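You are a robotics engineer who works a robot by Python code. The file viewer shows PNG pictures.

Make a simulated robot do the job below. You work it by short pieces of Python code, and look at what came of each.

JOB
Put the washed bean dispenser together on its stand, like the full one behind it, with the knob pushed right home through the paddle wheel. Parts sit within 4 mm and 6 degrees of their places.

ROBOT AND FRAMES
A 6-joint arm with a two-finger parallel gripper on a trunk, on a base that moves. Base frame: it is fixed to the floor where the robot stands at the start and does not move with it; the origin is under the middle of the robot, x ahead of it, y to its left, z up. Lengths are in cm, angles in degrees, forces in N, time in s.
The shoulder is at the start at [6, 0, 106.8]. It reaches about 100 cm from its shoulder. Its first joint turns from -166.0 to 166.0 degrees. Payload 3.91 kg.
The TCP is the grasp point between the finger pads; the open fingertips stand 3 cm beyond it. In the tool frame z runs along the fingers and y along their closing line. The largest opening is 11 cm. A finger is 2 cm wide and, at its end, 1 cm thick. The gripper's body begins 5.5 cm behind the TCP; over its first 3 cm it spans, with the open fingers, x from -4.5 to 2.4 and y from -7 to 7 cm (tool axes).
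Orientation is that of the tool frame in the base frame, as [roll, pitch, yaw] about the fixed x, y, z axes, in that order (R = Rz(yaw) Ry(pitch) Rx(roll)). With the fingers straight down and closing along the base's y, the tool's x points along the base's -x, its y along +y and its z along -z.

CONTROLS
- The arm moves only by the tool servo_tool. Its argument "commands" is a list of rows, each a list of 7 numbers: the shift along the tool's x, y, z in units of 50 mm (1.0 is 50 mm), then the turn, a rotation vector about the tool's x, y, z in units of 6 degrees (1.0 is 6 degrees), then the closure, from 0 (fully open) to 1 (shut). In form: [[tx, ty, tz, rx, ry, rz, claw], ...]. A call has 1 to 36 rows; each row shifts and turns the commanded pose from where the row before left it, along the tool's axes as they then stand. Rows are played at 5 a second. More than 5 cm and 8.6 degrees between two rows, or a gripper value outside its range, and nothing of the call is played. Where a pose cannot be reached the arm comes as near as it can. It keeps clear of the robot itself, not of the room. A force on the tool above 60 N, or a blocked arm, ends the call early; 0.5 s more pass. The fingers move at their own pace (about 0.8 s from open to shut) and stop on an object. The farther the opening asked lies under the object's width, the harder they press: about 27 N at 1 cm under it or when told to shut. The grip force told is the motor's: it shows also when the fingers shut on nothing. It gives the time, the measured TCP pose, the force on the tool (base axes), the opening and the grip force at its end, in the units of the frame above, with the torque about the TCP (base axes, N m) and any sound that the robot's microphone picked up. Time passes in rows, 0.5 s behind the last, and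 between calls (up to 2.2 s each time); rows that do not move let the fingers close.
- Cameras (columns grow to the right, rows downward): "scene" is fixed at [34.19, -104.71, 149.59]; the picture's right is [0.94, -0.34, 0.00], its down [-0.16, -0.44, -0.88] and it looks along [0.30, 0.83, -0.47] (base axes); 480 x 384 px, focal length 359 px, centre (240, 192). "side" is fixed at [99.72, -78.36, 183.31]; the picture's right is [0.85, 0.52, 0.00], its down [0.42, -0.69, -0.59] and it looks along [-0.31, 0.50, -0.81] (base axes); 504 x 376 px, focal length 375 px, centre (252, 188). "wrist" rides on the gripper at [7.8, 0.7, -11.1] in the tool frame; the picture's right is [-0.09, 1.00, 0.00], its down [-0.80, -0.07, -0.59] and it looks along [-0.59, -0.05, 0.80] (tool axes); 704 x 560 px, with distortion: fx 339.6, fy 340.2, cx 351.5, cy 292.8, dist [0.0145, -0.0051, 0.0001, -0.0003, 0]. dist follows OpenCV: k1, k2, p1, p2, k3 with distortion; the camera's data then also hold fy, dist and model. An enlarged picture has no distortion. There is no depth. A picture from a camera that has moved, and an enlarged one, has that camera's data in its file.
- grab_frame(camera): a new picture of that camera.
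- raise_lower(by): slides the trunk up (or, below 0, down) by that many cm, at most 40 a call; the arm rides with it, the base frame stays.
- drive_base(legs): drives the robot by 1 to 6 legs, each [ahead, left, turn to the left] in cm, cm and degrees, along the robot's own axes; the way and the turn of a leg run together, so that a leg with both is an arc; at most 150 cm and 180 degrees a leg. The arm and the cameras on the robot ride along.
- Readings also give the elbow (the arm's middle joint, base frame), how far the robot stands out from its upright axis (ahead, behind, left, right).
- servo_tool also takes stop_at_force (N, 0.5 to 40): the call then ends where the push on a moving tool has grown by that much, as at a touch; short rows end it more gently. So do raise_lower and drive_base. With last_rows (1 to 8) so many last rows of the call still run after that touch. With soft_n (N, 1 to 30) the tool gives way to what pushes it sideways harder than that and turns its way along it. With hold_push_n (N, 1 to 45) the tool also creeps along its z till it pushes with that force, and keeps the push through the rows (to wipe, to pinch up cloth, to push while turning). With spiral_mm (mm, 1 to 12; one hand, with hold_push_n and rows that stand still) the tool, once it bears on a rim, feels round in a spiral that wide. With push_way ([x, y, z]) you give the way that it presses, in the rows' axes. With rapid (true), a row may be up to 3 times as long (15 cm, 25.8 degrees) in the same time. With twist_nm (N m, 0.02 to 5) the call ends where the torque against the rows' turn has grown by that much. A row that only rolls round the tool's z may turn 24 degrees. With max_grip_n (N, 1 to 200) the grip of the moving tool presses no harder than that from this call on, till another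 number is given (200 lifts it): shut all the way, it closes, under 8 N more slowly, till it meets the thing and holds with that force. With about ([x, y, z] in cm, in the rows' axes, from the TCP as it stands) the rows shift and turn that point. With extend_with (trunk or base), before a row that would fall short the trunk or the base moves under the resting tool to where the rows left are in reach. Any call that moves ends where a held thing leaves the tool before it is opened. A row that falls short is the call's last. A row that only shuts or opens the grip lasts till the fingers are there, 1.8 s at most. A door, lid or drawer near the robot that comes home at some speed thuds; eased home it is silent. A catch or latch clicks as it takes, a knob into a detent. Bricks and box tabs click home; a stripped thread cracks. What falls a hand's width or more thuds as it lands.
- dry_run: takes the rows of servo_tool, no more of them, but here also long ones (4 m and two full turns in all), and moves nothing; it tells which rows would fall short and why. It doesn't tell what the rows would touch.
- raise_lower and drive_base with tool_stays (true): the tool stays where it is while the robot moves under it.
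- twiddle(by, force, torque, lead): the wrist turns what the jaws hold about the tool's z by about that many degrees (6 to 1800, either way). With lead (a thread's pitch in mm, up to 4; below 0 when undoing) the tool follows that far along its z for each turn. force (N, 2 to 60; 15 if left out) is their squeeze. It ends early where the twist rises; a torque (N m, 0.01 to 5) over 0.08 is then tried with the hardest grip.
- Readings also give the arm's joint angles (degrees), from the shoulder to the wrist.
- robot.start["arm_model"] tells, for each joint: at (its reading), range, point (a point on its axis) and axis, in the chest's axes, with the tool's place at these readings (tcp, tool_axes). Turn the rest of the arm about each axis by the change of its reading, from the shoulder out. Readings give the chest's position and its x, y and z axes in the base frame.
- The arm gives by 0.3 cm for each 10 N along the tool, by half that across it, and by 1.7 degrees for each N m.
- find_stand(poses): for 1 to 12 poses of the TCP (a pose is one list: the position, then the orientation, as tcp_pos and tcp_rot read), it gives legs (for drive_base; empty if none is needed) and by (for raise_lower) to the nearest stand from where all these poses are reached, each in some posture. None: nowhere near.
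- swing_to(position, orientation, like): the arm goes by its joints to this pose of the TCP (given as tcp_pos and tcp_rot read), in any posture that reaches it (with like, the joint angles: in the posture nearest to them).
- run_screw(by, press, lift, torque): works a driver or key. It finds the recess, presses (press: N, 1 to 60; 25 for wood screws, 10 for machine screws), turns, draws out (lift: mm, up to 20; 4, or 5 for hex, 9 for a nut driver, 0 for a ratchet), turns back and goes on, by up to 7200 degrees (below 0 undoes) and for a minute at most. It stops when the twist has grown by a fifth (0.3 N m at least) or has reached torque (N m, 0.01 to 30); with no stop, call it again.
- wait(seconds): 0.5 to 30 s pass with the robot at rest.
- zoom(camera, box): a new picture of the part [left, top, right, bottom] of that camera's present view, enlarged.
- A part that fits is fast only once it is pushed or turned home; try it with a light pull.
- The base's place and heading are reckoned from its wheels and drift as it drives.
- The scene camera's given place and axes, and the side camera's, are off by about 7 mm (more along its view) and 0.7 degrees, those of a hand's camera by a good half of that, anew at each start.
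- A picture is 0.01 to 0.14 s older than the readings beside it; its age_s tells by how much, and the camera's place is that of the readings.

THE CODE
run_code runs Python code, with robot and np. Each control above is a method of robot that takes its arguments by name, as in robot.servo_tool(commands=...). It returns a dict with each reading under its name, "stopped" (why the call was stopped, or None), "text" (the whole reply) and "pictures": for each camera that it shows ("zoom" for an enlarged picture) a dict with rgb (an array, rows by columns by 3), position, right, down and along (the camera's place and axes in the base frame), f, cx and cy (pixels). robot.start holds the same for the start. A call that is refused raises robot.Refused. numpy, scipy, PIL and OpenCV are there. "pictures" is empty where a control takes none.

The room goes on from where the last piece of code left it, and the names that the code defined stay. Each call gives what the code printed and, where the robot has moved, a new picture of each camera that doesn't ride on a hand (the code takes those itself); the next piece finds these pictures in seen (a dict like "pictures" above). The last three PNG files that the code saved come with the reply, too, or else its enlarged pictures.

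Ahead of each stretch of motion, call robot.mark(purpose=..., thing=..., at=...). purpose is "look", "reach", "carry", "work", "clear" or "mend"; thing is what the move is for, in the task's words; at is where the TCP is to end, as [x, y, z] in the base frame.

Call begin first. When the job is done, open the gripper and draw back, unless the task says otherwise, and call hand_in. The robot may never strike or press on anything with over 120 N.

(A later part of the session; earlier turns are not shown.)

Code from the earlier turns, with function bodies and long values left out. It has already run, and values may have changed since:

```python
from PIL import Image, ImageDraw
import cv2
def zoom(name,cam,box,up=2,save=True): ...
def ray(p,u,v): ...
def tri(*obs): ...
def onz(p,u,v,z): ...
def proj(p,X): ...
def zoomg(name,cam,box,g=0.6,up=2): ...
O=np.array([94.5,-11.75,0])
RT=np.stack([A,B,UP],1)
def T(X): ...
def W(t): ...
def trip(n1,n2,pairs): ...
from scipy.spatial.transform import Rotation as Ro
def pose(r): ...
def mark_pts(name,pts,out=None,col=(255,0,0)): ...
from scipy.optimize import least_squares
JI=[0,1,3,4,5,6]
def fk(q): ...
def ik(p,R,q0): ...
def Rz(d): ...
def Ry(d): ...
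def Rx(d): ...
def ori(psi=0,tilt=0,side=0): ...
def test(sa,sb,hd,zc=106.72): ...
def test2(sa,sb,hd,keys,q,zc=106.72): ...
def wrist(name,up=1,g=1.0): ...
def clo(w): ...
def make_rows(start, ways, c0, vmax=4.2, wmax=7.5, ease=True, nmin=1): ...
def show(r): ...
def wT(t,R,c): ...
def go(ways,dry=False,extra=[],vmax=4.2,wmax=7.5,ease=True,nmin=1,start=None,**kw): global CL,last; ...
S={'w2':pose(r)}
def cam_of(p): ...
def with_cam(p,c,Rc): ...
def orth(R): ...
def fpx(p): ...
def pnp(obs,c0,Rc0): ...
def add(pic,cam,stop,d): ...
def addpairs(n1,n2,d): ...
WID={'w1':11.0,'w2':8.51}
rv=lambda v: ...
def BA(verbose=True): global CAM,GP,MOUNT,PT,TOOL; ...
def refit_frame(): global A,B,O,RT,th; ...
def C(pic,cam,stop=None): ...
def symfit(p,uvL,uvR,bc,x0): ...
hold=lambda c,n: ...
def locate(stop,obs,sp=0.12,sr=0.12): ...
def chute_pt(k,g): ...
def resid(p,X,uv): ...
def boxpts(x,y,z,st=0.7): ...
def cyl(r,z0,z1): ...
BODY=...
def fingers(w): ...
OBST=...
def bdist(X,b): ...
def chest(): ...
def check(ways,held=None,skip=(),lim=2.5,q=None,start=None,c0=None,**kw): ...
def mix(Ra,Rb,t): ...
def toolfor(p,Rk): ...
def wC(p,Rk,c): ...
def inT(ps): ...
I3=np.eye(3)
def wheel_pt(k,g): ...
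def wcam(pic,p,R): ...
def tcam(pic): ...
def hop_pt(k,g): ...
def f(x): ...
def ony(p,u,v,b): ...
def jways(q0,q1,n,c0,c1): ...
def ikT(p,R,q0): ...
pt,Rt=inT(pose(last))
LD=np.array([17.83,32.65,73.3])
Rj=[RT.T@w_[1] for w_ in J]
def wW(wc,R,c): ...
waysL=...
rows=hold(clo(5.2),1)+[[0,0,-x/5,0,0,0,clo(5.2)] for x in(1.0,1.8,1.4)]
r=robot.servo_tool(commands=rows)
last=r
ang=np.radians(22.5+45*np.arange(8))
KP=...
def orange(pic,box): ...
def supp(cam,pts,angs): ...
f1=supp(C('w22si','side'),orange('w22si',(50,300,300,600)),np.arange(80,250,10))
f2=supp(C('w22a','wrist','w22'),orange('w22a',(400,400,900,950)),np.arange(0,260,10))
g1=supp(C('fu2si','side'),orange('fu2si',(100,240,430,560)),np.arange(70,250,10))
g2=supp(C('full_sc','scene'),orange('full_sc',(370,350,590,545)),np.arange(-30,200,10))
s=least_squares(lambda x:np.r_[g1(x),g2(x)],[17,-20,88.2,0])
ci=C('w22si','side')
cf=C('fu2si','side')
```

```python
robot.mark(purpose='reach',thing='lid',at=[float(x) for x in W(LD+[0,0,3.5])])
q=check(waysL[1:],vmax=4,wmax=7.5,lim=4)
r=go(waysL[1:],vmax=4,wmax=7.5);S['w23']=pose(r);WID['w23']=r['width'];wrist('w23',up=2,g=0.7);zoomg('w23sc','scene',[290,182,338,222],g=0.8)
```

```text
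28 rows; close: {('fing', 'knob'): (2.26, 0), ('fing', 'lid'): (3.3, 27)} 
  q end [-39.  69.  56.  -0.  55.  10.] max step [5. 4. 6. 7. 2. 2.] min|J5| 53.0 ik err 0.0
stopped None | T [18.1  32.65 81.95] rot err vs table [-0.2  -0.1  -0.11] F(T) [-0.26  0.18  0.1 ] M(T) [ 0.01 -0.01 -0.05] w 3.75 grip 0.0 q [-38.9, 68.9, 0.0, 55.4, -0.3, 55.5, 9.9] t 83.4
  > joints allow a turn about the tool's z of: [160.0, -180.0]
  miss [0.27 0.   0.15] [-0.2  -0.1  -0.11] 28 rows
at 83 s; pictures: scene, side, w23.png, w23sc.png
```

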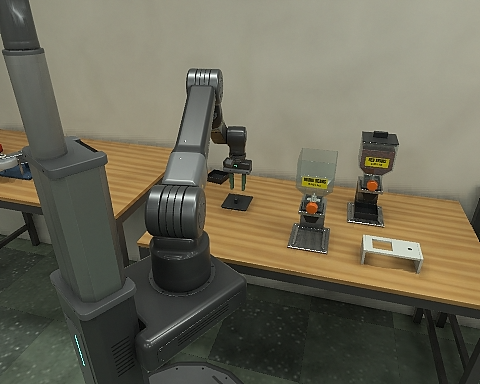

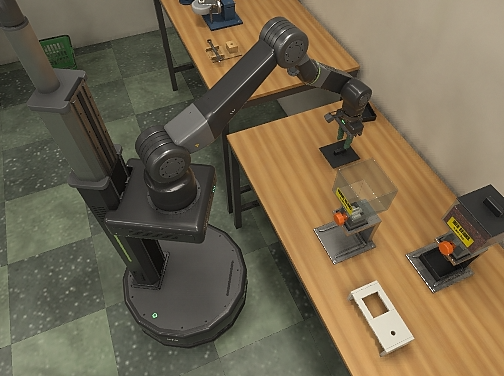

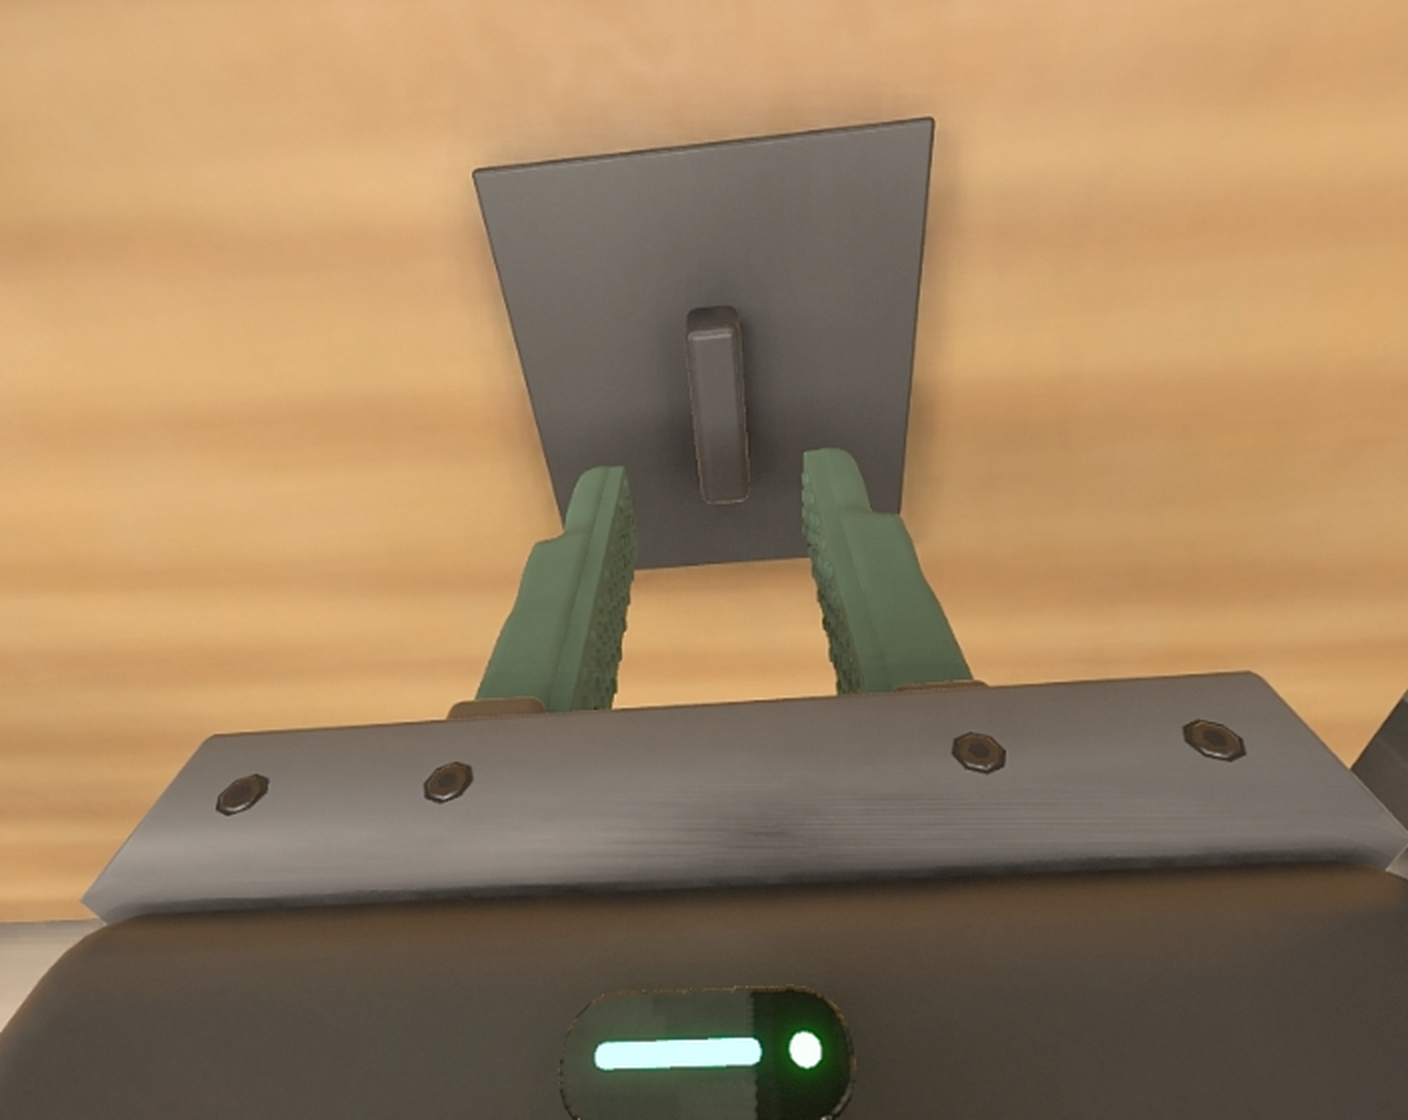

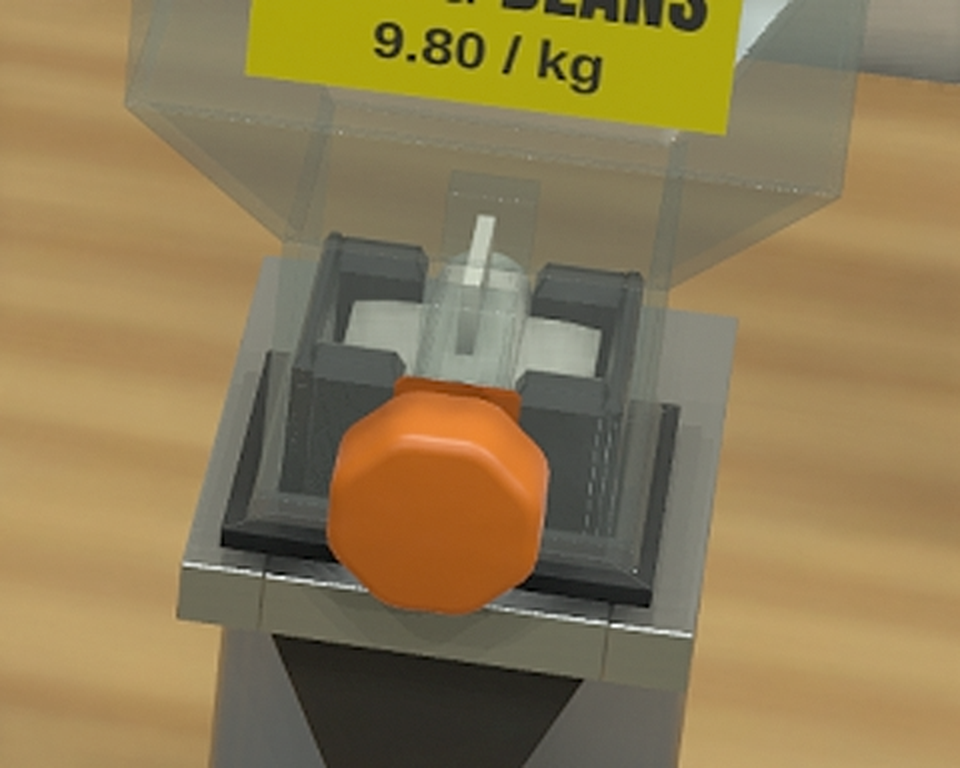

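```python
locate('w23',[('w23','l_FL',(935,121)),('w23','l_FR',(472,175))])
w=C('w23','wrist','w23');print(onz(w,713,334,75.5),onz(w,725,502,75.5))
zoomg('rimsc','scene',[290,140,348,186],g=1);zoomg('rimsi','side',[326,152,406,214],g=1)
pg=LD+[0,0,3.55]
robot.mark(purpose='reach',thing='lid',at=[float(x) for x in W(pg)])
r=go([wT(pg,ori(),clo(3.0))],start=TOOL['w23'],vmax=1.7,extra=hold(clo(2.5),1)+hold(1.0,1))
S['w24']=pose(r);WID['w24']=r['width'];wrist('w24',up=2,g=0.7)
```

```text
w23 tool T [18.06 32.52 81.98] rot [-0.22 -0.09 -0.14] vs reading [-0.05 -0.13  0.03] res 0.02
[15.45 32.65 75.5 ] [20.16 32.58 75.5 ]
stopped None | T [17.74 32.86 76.77] rot err vs table [ 0.   -0.2  -0.01] F(T) [-1.18  0.26  2.5 ] M(T) [-0.04 -0.01 -0.03] w 1.32 grip 26.8 q [-39.2, 73.6, 0.0, 54.8, 0.0, 51.4, 9.9] t 86.2
  > mean force: [-0.04, -0.18, 1.22]
  > joints allow a turn about the tool's z of: [160.0, -180.0]
  miss [-0.09  0.21 -0.08] [-0.   -0.2  -0.01] 7 rows
at 86 s; pictures: scene, side, rimsc.png, rimsi.png, w24.png
```

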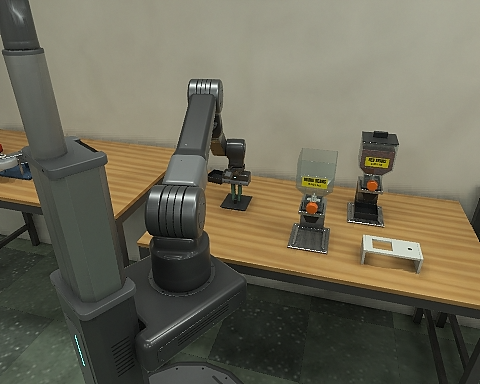

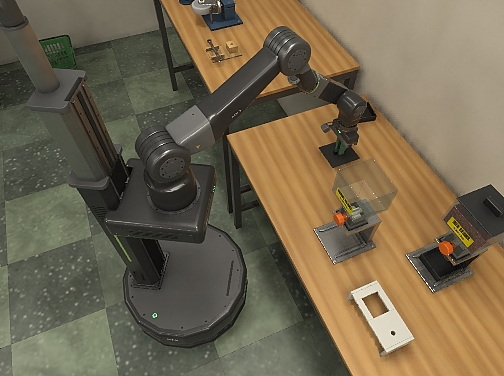

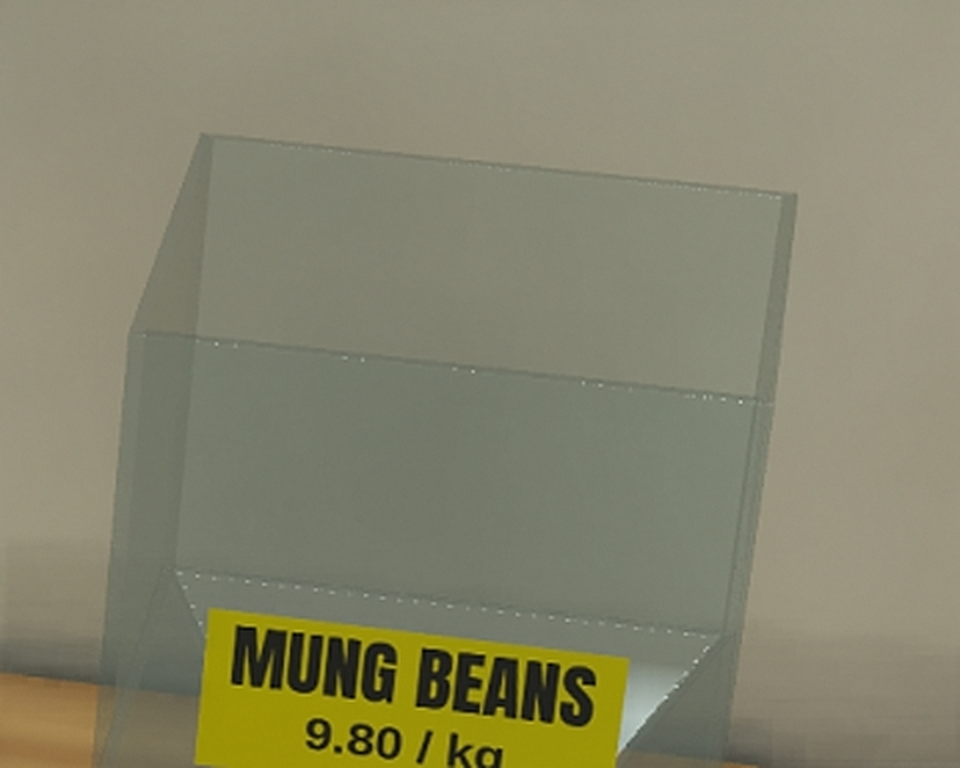

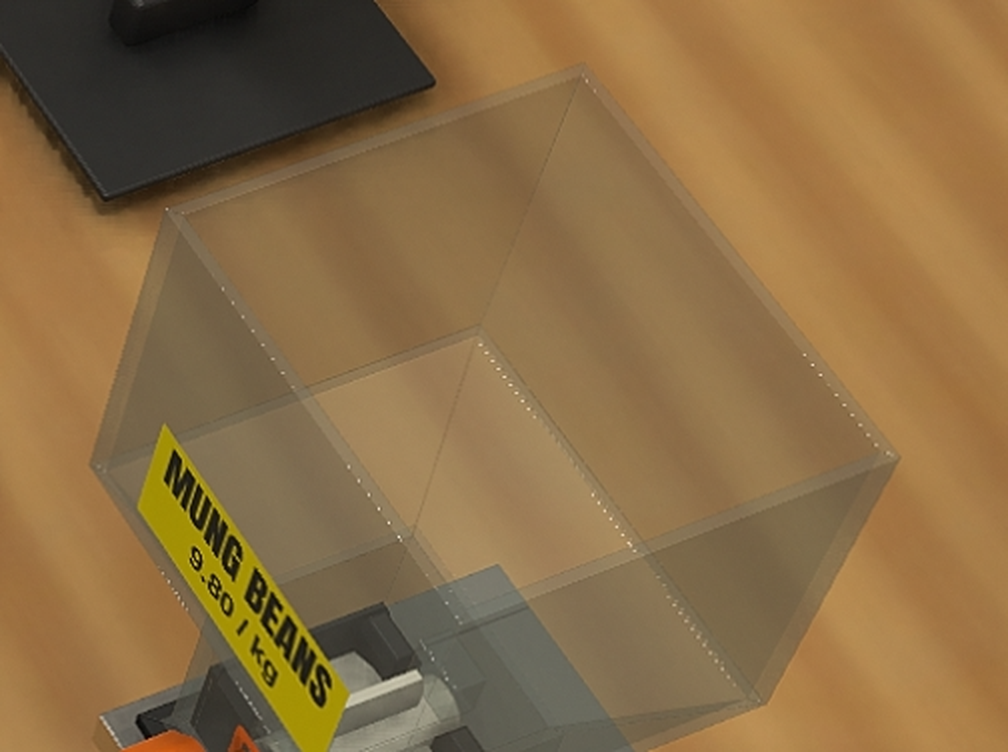

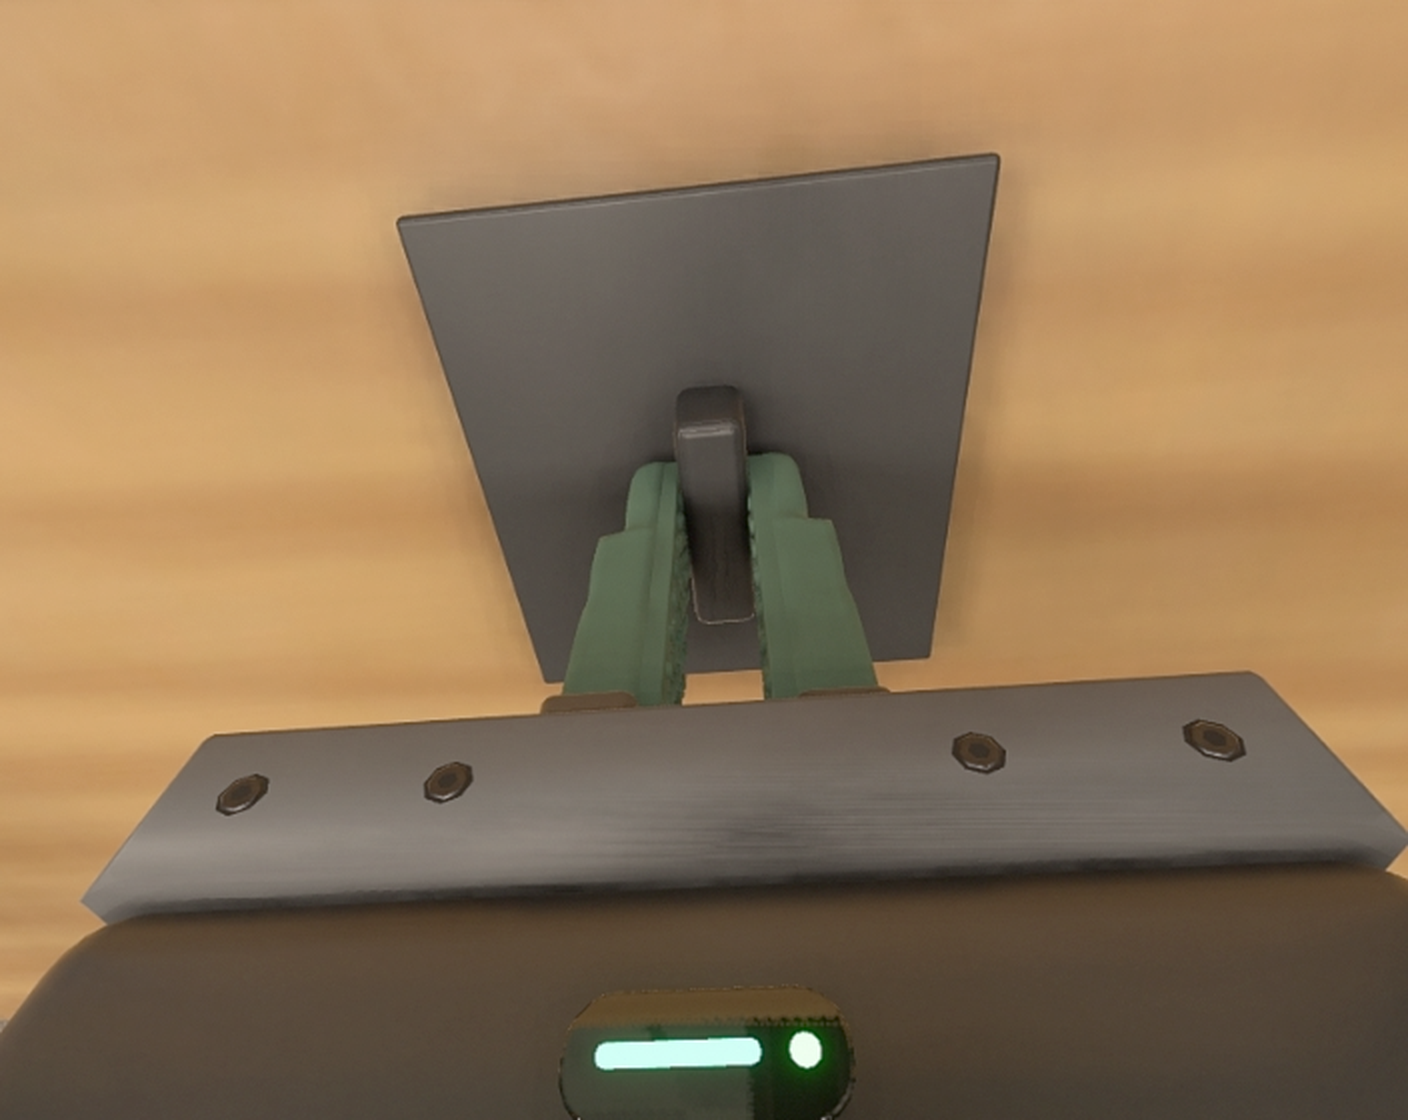

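```python
cs,ci=C('rimsc','scene'),C('rimsi','side')
orim=[(cs,(-1,1),(130,331)),(cs,(1,1),(201,133)),(cs,(1,-1),(798,194)),(cs,(-1,-1),(773,404)),(ci,(-1,1),(165,208)),(ci,(1,1),(585,62)),(ci,(1,-1),(901,458))]
s=least_squares(lambda x:np.concatenate([resid(c_,x[:3]+Rz(x[3])@[5.5*k[0],6*k[1],0],uv) for c_,k,uv in orim]),[0,0,105,0]);print('rim',s.x,np.abs(s.fun).max());RIM=s.x.copy()
# lid frame: top face centre, axes as in its final place (x along the short side)
tc=tcam('w24');ol=[((1,1),(1000,158)),((1,-1),(397,223)),((-1,1),(931,657)),((-1,-1),(543,683))]
s=least_squares(lambda x:np.concatenate([resid(tc,x[:3]+Rz(x[3])@[6.05*k[0],5.55*k[1],0],uv) for k,uv in ol]),[0,0,3.5,0]);print('lid in tool',s.x,np.abs(s.fun).max())
ptc=s.x[:3];Rtc=Rz(s.x[3])@ori(90).T
LP=np.r_[boxpts((-5.55,5.55),(-6.05,6.05),(-.35,0),1),boxpts((-5.1,5.1),(-5.6,5.6),(-1.2,-.35),1)]
RC=np.r_[RIM[:2],0]
waysC=[wC(LD+[0,0,3],Rz(-90),1),wC((14,29,93),Rz(-68),1),wC((7,17,108),Rz(-32),1),wC((1.5,4,110),Rz(-5),1),wC(RC+[0,0,108.6],Rz(RIM[3]),1),wC(RC+[0,0,107.2],Rz(RIM[3]),1)]
q=check(waysC,held=(LP@Rtc.T+ptc,1.4),skip=('lid',),vmax=3.2,wmax=6.5,lim=3)
txt=robot.dry_run(commands=make_rows(pose(last),waysC,1,3.2,6.5))['text'];print(txt)
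```

```text
rim [  0.14   0.06 105.09  -0.08] 0.0436982822544414
lid in tool [-0.06 -0.    3.74 -0.04] 0.07592217474021258
21 rows; close: {('fing', 'table'): (2.53, 0), ('held', 'table'): (0.58, 0), ('held', 'hB'): (0.9, 20), ('held', 'hL'): (0.91, 20), ('held', 'hF'): (0.93, 20), ('held', 'hR'): (0.9, 20)} 
  q end [  -5.   36.   68.    0.   76. -114.] max step [4. 4. 2. 0. 3. 9.] min|J5| 52.0 ik err 0.0
every row is in reach
at 86 s; pictures: scene, side
```

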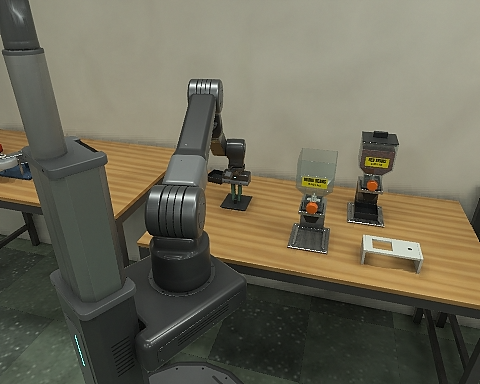

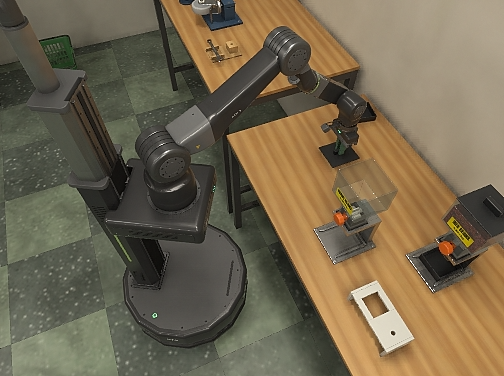

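```python
robot.mark(purpose='carry',thing='lid',at=[float(x) for x in wC(RC+[0,0,105.4],I3,1)[0]])
r=go(waysC,vmax=3.2,wmax=6.5);S['w25']=pose(r);WID['w25']=r['width'];wrist('w25',up=2,g=0.7);zoomg('w25sc','scene',[290,134,348,180],g=0.8);zoomg('w25si','side',[326,148,406,210],g=0.8)
```

```text
stopped None | T [  0.5   -0.12 111.02] rot err vs table [ 0.4   0.2  89.79] F(T) [-0.04 -0.28 -1.3 ] M(T) [ 0.01  0.01 -0.01] w 1.32 grip 27.2 q [-5.7, 36.0, 0.0, 67.1, -0.3, 77.2, -113.4] t 91.4
  > joints allow a turn about the tool's z of: [280.0, -50.0]
  miss [ 0.36 -0.12  0.08] [-0.2   0.4  -0.09] 21 rows
at 91 s; pictures: scene, side, w25.png, w25sc.png, w25si.png
```

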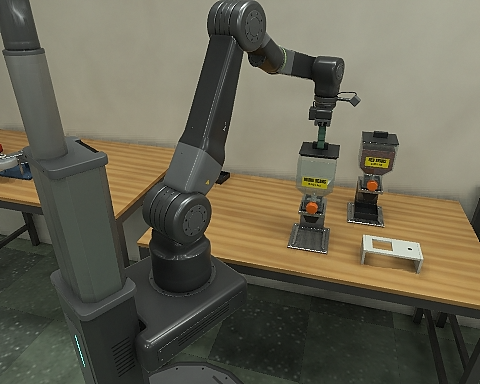

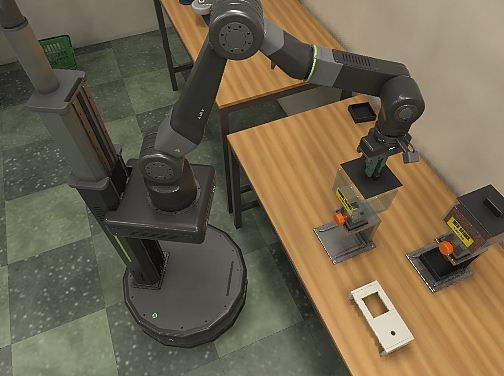

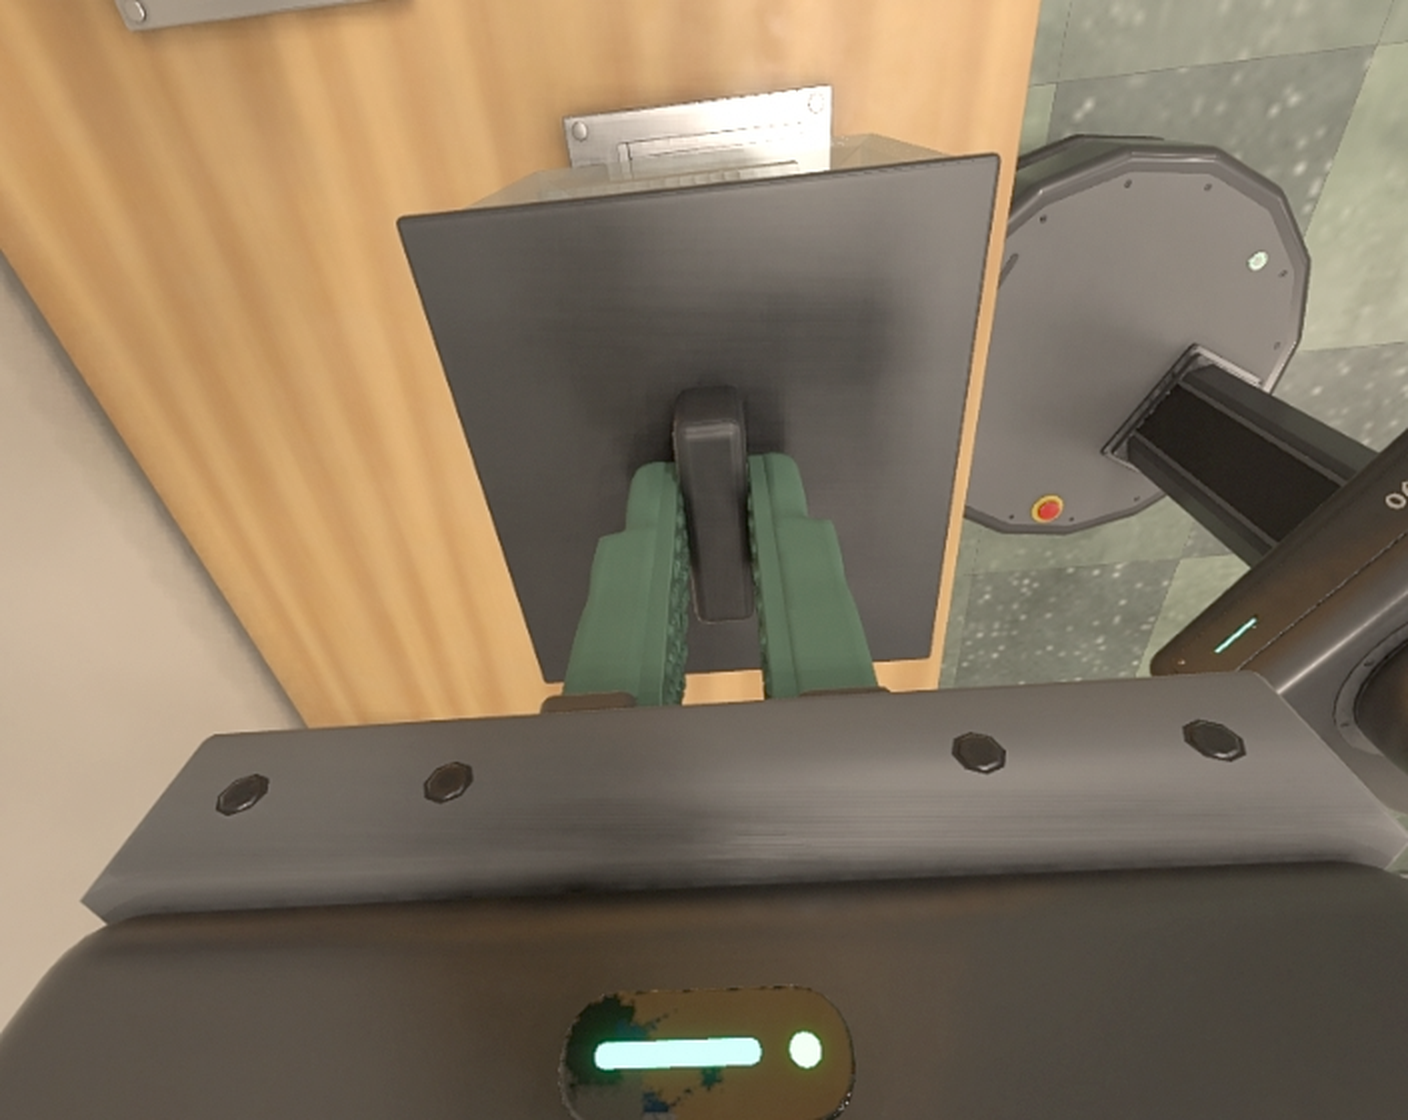

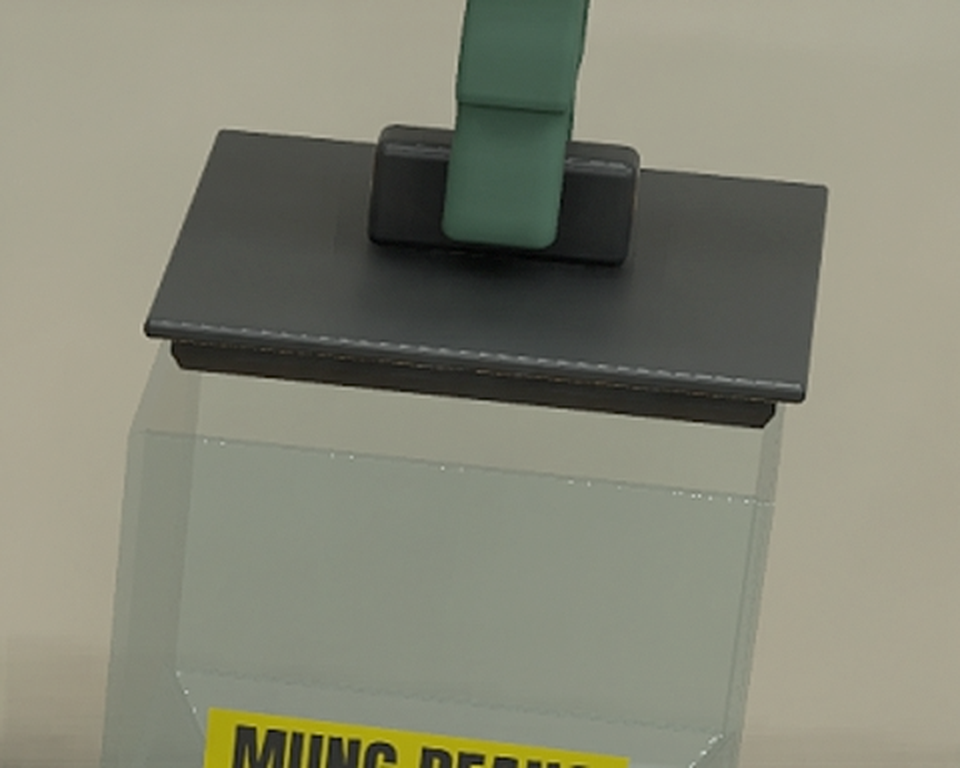

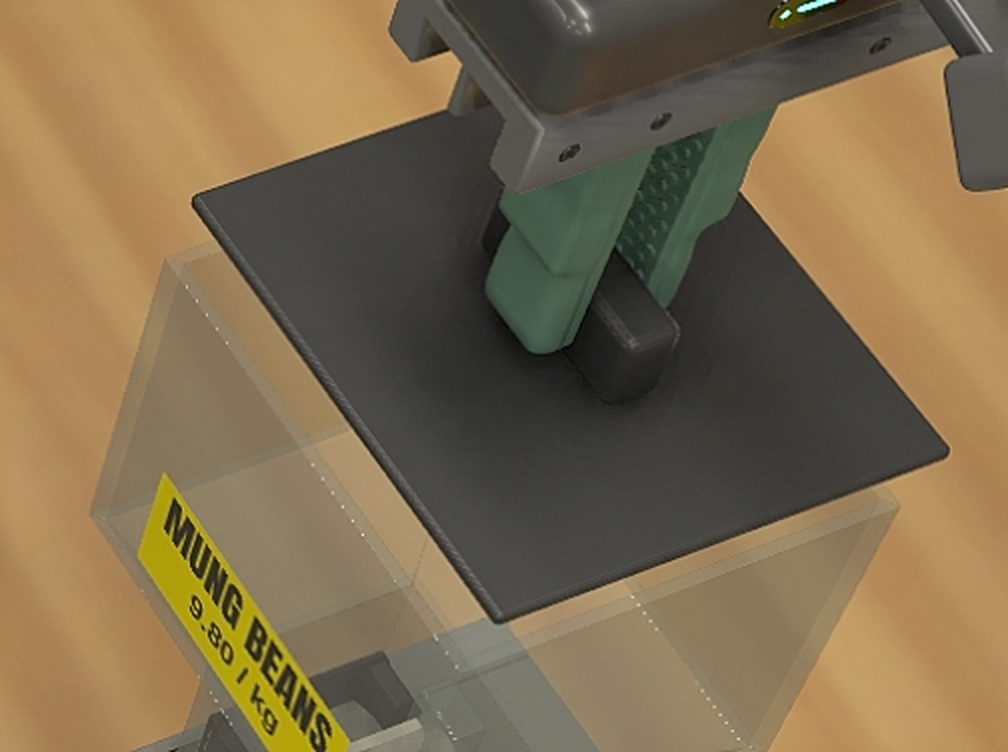

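```python
cs,ci=C('w25sc','scene'),C('w25si','side')
ol=[(cs,(-1,1),(145,321)),(cs,(1,1),(219,129)),(cs,(1,-1),(829,186)),(cs,(-1,-1),(806,386)),(ci,(-1,1),(192,196)),(ci,(-1,-1),(499,618)),(ci,(1,-1),(951,449))]
s=least_squares(lambda x:np.concatenate([resid(c_,x[:3]+rv(x[3:6])@[5.58*k[0],6.08*k[1],0],uv) for c_,k,uv in ol]),[0,0,107,0,0,0]);print('lid',s.x,np.abs(s.fun).max())
pt,Rt=inT(pose(last));print('by reading',pt+Rt@ptc,Ro.from_matrix(Rt@Rtc).as_rotvec(degrees=True))
ptc=Rt.T@(s.x[:3]-pt)
robot.mark(purpose='carry',thing='lid',at=[float(x) for x in wC(RC+[0,0,105.4],I3,1)[0]])
RC2=RC+[-0.03,0,0]
r=go([wC(RC2+[0,0,106.6],Rz(RIM[3]),1),wC(RC2+[0,0,105.22],Rz(RIM[3]),1)],vmax=0.35,stop_at_force=3)
S['w26']=pose(r);WID['w26']=r['width'];zoomg('w26sc','scene',[290,134,348,180],g=0.8);zoomg('w26si','side',[326,148,406,210],g=0.8)
```

```text
lid [  0.3   -0.15 107.34  -0.35   0.5   -0.11] 0.048979485925558286
by reading [  0.47  -0.08 107.28] [-0.2   0.4  -0.17]
stopped stopped in row 8: the force on the tool changed by as much as was asked; the commanded pose now lies on the row's line, as far along as the tool got | T [  0.1    0.21 109.07] rot err vs table [ 0.    0.   89.79] F(T) [ 0.97 -0.65 -0.5 ] M(T) [-0.02  0.03 -0.02] w 1.32 grip 27.4 q [-5.8, 36.4, 0.0, 69.5, 0.0, 74.0, -113.3] t 93.7
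  > joints allow a turn about the tool's z of: [280.0, -50.0]
  > stopped in row 8: the force on the tool changed by as much as was asked; the commanded pose now lies on the row's line, as far along as the tool got
  miss [-0.18  0.13  0.17] [-0.   -0.   -0.09] 8 rows
at 94 s; pictures: scene, side, w26sc.png, w26si.png
```

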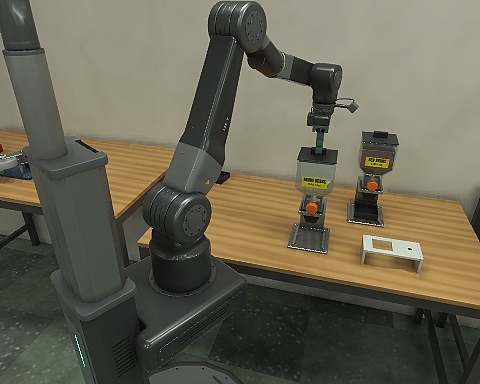

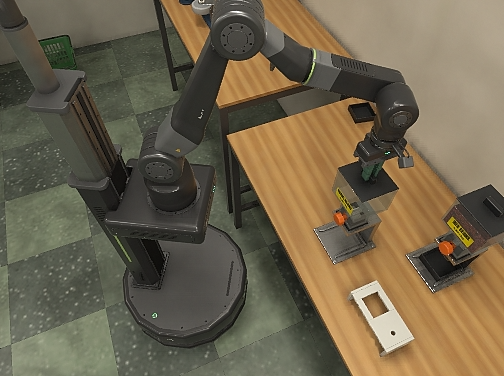

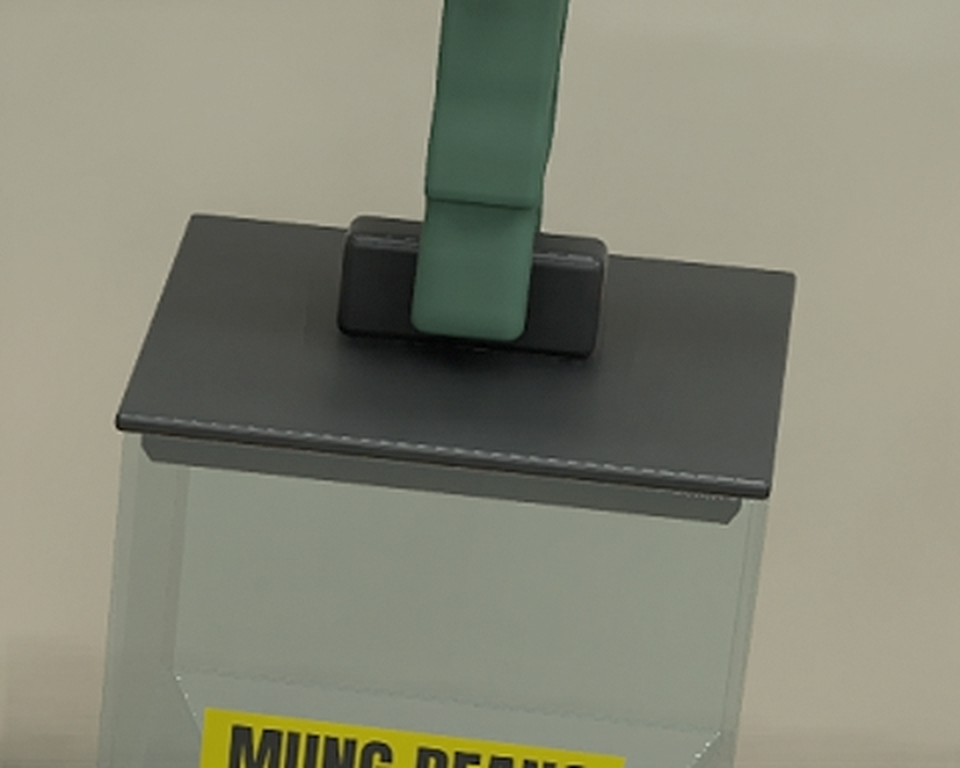

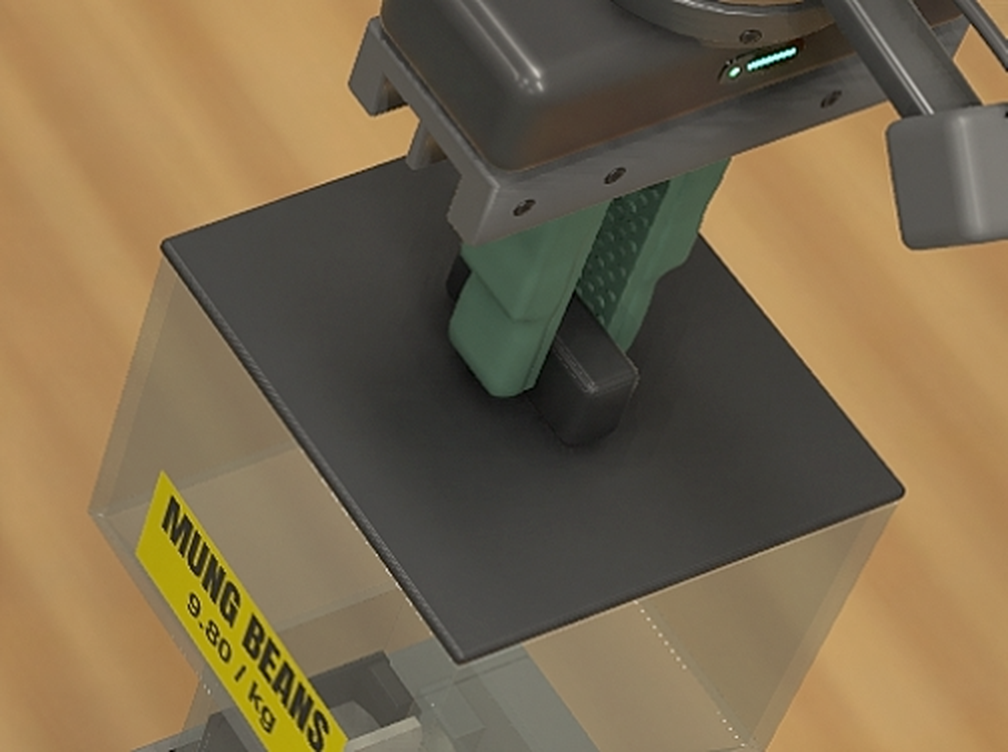

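```python
OBST.pop('lid',None);OBST['lidon']=((-5.5,5.7),(-6,6.2),(105,105.45));OBST['handle']=((-.6,.9),(-2.4,2.6),(105,107.7));OBST['spout']=((-2.5,2.6),(-2.9,3),(82,85));OBST['spout2']=((-1.9,2),(-2,2.1),(80.1,82));OBST['stop']=((4.7,5.3),(-5.4,5.4),(72,73.85))
TRc=np.array([38.43,48.76,72.12]);Rtr=Rz(-11.1);TAU=53
Rg=Rtr@ori(0,TAU);pg=TRc+Rtr@[-1.9,0,1.8]-3*Rg[:,2];print(pg)
Rtc=Rg.T@Rtr;ptc=Rg.T@(TRc-pg);TP=boxpts((-4.48,4.48),(-4.48,4.48),(0,2.6),.8)
pt,Rt=inT(pose(last));qn=np.array(last['joint angles'])[JI]
pup=pt+[0,4,5.5];qa,_=ikT(pup,Rt,qn);ppre=pg-6.5*Rg[:,2]+[0,0,1];qb,e=ikT(ppre,Rg,[-47,85,30,125,-29,-110]);print(qa,qb,e)
J=jways(qa,qb,12,0.6,0)
cc,Rc=chest()
for w_ in J:
    X=np.concatenate(list(BODY.values())+[fingers(8)]);X=(X@w_[1].T+w_[0]-O)@RT
    print(T(w_[0]),RT.T@w_[1][:,2],sorted([(round(float(bdist(X,b)),1),o) for o,b in OBST.items()])[:2])
q=check([wT(pg,Rg,0)],q=qb,start=wT(ppre,Rg,0)[:2],c0=0,vmax=2)
waysC=[wC(TRc+[-0.7,0,2.5],Rtr,1),wC((25,43,79),Rz(-10),1),wC((2,27,80),Rz(-5),1),wC((-11,10,77),Rz(-1),1),wC((-12.3,1.5,74.8),I3,1),wC((-11.6,0,73.7),I3,1)]
q=check(waysC,held=(TP@Rtc.T+ptc,9),skip=('tray',),q=q,start=wT(pg,Rg,1)[:2],c0=1,vmax=3,wmax=6,lim=3)
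q=check([wC((-8,0,73.15),I3,1),wC((0.1,0,73.1),I3,1),wC((0.1,0,72.9),I3,1)],held=(TP@Rtc.T+ptc,9),skip=('tray',),q=q,start=waysC[-1][:2],c0=1,vmax=1,lim=3)
```

```text
[34.21 49.59 75.73]
[  -9.46   31.27   68.54    0.07   80.1  -109.66] [-50.32  76.87  44.87 109.92 -26.85 -91.43] 2.1749665864545163e-14
[  6.71   8.81 111.57] [ 0.16  0.11 -0.98] [(3.0, 'lidon'), (3.4, 'hL')]
[ 12.75  13.82 109.17] [ 0.31  0.21 -0.93] [(7.5, 'lidon'), (7.8, 'hB')]
[ 18.13  18.95 107.23] [ 0.44  0.3  -0.84] [(7.7, 'lidon'), (8.1, 'hB')]
[ 22.78  23.92 105.57] [ 0.56  0.36 -0.75] [(8.9, 'lidon'), (9.3, 'hB')]
[ 26.69  28.56 103.95] [ 0.66  0.38 -0.65] [(12.8, 'lidon'), (13.0, 'hB')]
[ 29.81  32.76 102.14] [ 0.74  0.37 -0.56] [(13.5, 'wall'), (15.0, 'lidon')]
[32.12 36.5  99.93] [ 0.81  0.33 -0.49] [(11.5, 'wall'), (17.8, 'lidon')]
[33.56 39.82 97.19] [ 0.85  0.26 -0.45] [(10.5, 'wall'), (18.7, 'tray')]
[34.05 42.78 93.84] [ 0.88  0.17 -0.44] [(10.5, 'wall'), (15.8, 'tray')]
[33.52 45.51 89.88] [ 0.88  0.06 -0.47] [(11.7, 'wall'), (12.2, 'tray')]
[31.89 48.08 85.42] [ 0.85 -0.05 -0.53] [(8.0, 'tray'), (9.4, 'table')]
[29.12 50.59 80.64] [ 0.78 -0.15 -0.6 ] [(3.5, 'tray'), (5.9, 'table')]
5 rows; close: {('fing', 'tray'): (-0.66, 4), ('cam', 'table'): (1.06, 4), ('fing', 'table'): (1.02, 4)} 
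  q end [ -47.   87.   30.  119.  -26. -103.] max step [1. 3. 4. 3. 0. 3.] min|J5| 26.0 ik err 0.0
28 rows; close: {('cam', 'table'): (1.93, 0), ('fing', 'table'): (1.9, 0), ('held', 'table'): (0.89, 0), ('held', 'railL'): (0.84, 27), ('held', 'base'): (0.8, 27), ('held', 'railR'): (0.84, 27)} 
  q end [ 25.  72. 120. -48. -61. -11.] max step [ 9.  4.  8.  9.  6. 10.] min|J5| 24.0 ik err 0.0
15 rows; close: {('fing', 'table'): (1.8, 14), ('held', 'table'): (0.8, 14), ('held', 'base'): (0.0, 14), ('held', 'railL'): (0.12, 14), ('held', 'railR'): (0.12, 14), ('fing', 'base'): (1.0, 14), ('fing', 'railL'): (0.35, 14), ('fing', 'railR'): (0.35, 14), ('held', 'stop'): (0.12, 14), ('cam', 'table'): (1.84, 14), ('box', 'knob'): (2.12, 13), ('held', 'column'): (1.62, 14), ('box', 'plF'): (2.06, 13), ('box', 'plL'): (2.29, 13), ('box', 'plR'): (2.29, 13)} 
  q end [ 10.  72. 108. -39. -53.   0.] max step [1. 0. 1. 1. 1. 1.] min|J5| 53.0 ik err 0.0
at 94 s; pictures: none, as the robot has not moved
```

```python
TAU=50.5;Rg=Rtr@ori(0,TAU);pg=TRc+Rtr@[-1.9,0,1.85]-3*Rg[:,2];ppre=pg-7*Rg[:,2]+[0,0,1.2]
pup=pt+[2,6,6.5];qa,_=ikT(pup,Rt,qn);qb,e=ikT(ppre,Rg,[-50,77,45,110,-27,-91]);print(qa,qb,e)
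m=[]
for w_ in jways(qa,qb,24,0,0):
    X=np.concatenate(list(BODY.values())+[fingers(11)]);X=(X@w_[1].T+w_[0]-O)@RT;m.append(min((round(float(bdist(X,b)),1),o) for o,b in OBST.items()))
print(m)
robot.mark(purpose='clear',thing='lid',at=[float(x) for x in W(pup)])
r=robot.servo_tool(commands=hold(clo(3.2),1));last=r;CL=clo(3.2)
r=go([wT(pt+[0,0,3.5],Rt,clo(6.5)),wT(pup,Rt,0)],vmax=3)
zoomg('w27sc','scene',[280,135,360,255],g=0.9)
```

```text
[ -12.18   32.1    65.62    0.07   82.19 -106.93] [-49.45  75.62  45.16 117.34 -26.78 -98.98] 2.3982734457442073e-14
[(5.2, 'lidon'), (5.3, 'lidon'), (7.5, 'lidon'), (9.7, 'lidon'), (9.6, 'lidon'), (9.6, 'lidon'), (10.4, 'lidon'), (11.1, 'lidon'), (12.8, 'lidon'), (14.7, 'wall'), (13.2, 'wall'), (12.0, 'wall'), (11.0, 'wall'), (10.2, 'wall'), (9.7, 'wall'), (9.5, 'wall'), (9.5, 'wall'), (9.8, 'wall'), (10.4, 'wall'), (11.4, 'wall'), (11.3, 'tray'), (9.0, 'tray'), (6.7, 'tray'), (4.6, 'tray')]
stopped None | T [  2.29   6.04 115.71] rot err vs table [ 0.1   0.1  89.49] F(T) [-0.3 -0.1 -0.5] M(T) [-0.06  0.03 -0.01] w 11.04 grip 0.1 q [-12.3, 32.4, 0.0, 64.8, -0.1, 82.8, -106.5] t 96.0
  > joints allow a turn about the tool's z of: [270.0, -60.0]
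  miss [ 0.19 -0.17  0.14] [-0.1  0.1 -0.3] 5 rows
at 96 s; pictures: scene, side, w27sc.png
```

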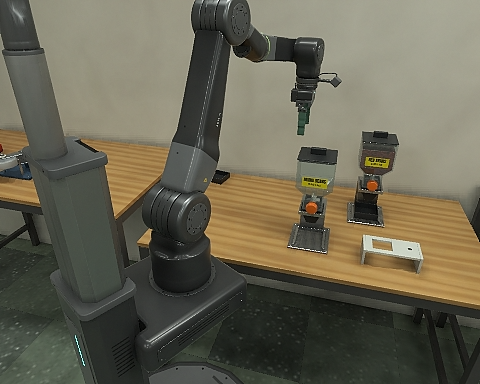

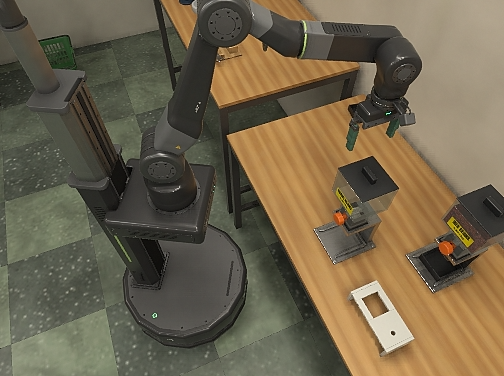

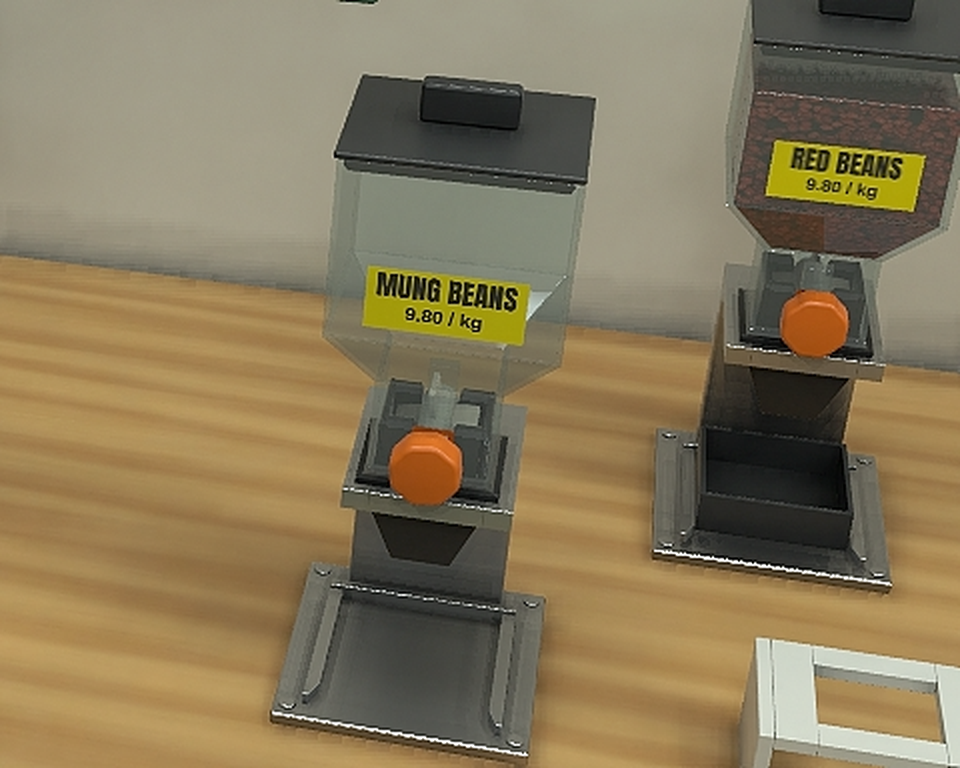

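```python
robot.mark(purpose='reach',thing='tray',at=[float(x) for x in W(pg)])
like=[float(x) for x in np.insert(qb,2,0.0)]
r=robot.swing_to(position=[float(x) for x in W(ppre)],orientation=[float(x) for x in Ro.from_matrix(RT@Rg).as_euler('xyz',degrees=True)],like=like);last=r;show(r)
S['w28']=pose(r);WID['w28']=r['width'];wrist('w28',up=2,g=0.7);zoomg('w28si','side',[325,75,405,135],g=0.7)
```

```text
stopped None | T [29.08 50.52 81.47] rot err vs table [  0.3  -50.3  -11.21] F(T) [0.08 0.06 0.7 ] M(T) [-0.01  0.03 -0.02] w 11.04 grip 0.0 q [-49.3, 75.6, 0.0, 45.0, 117.8, -26.5, -99.5] t 99.8
at 100 s; pictures: scene, side, w28.png, w28si.png
```

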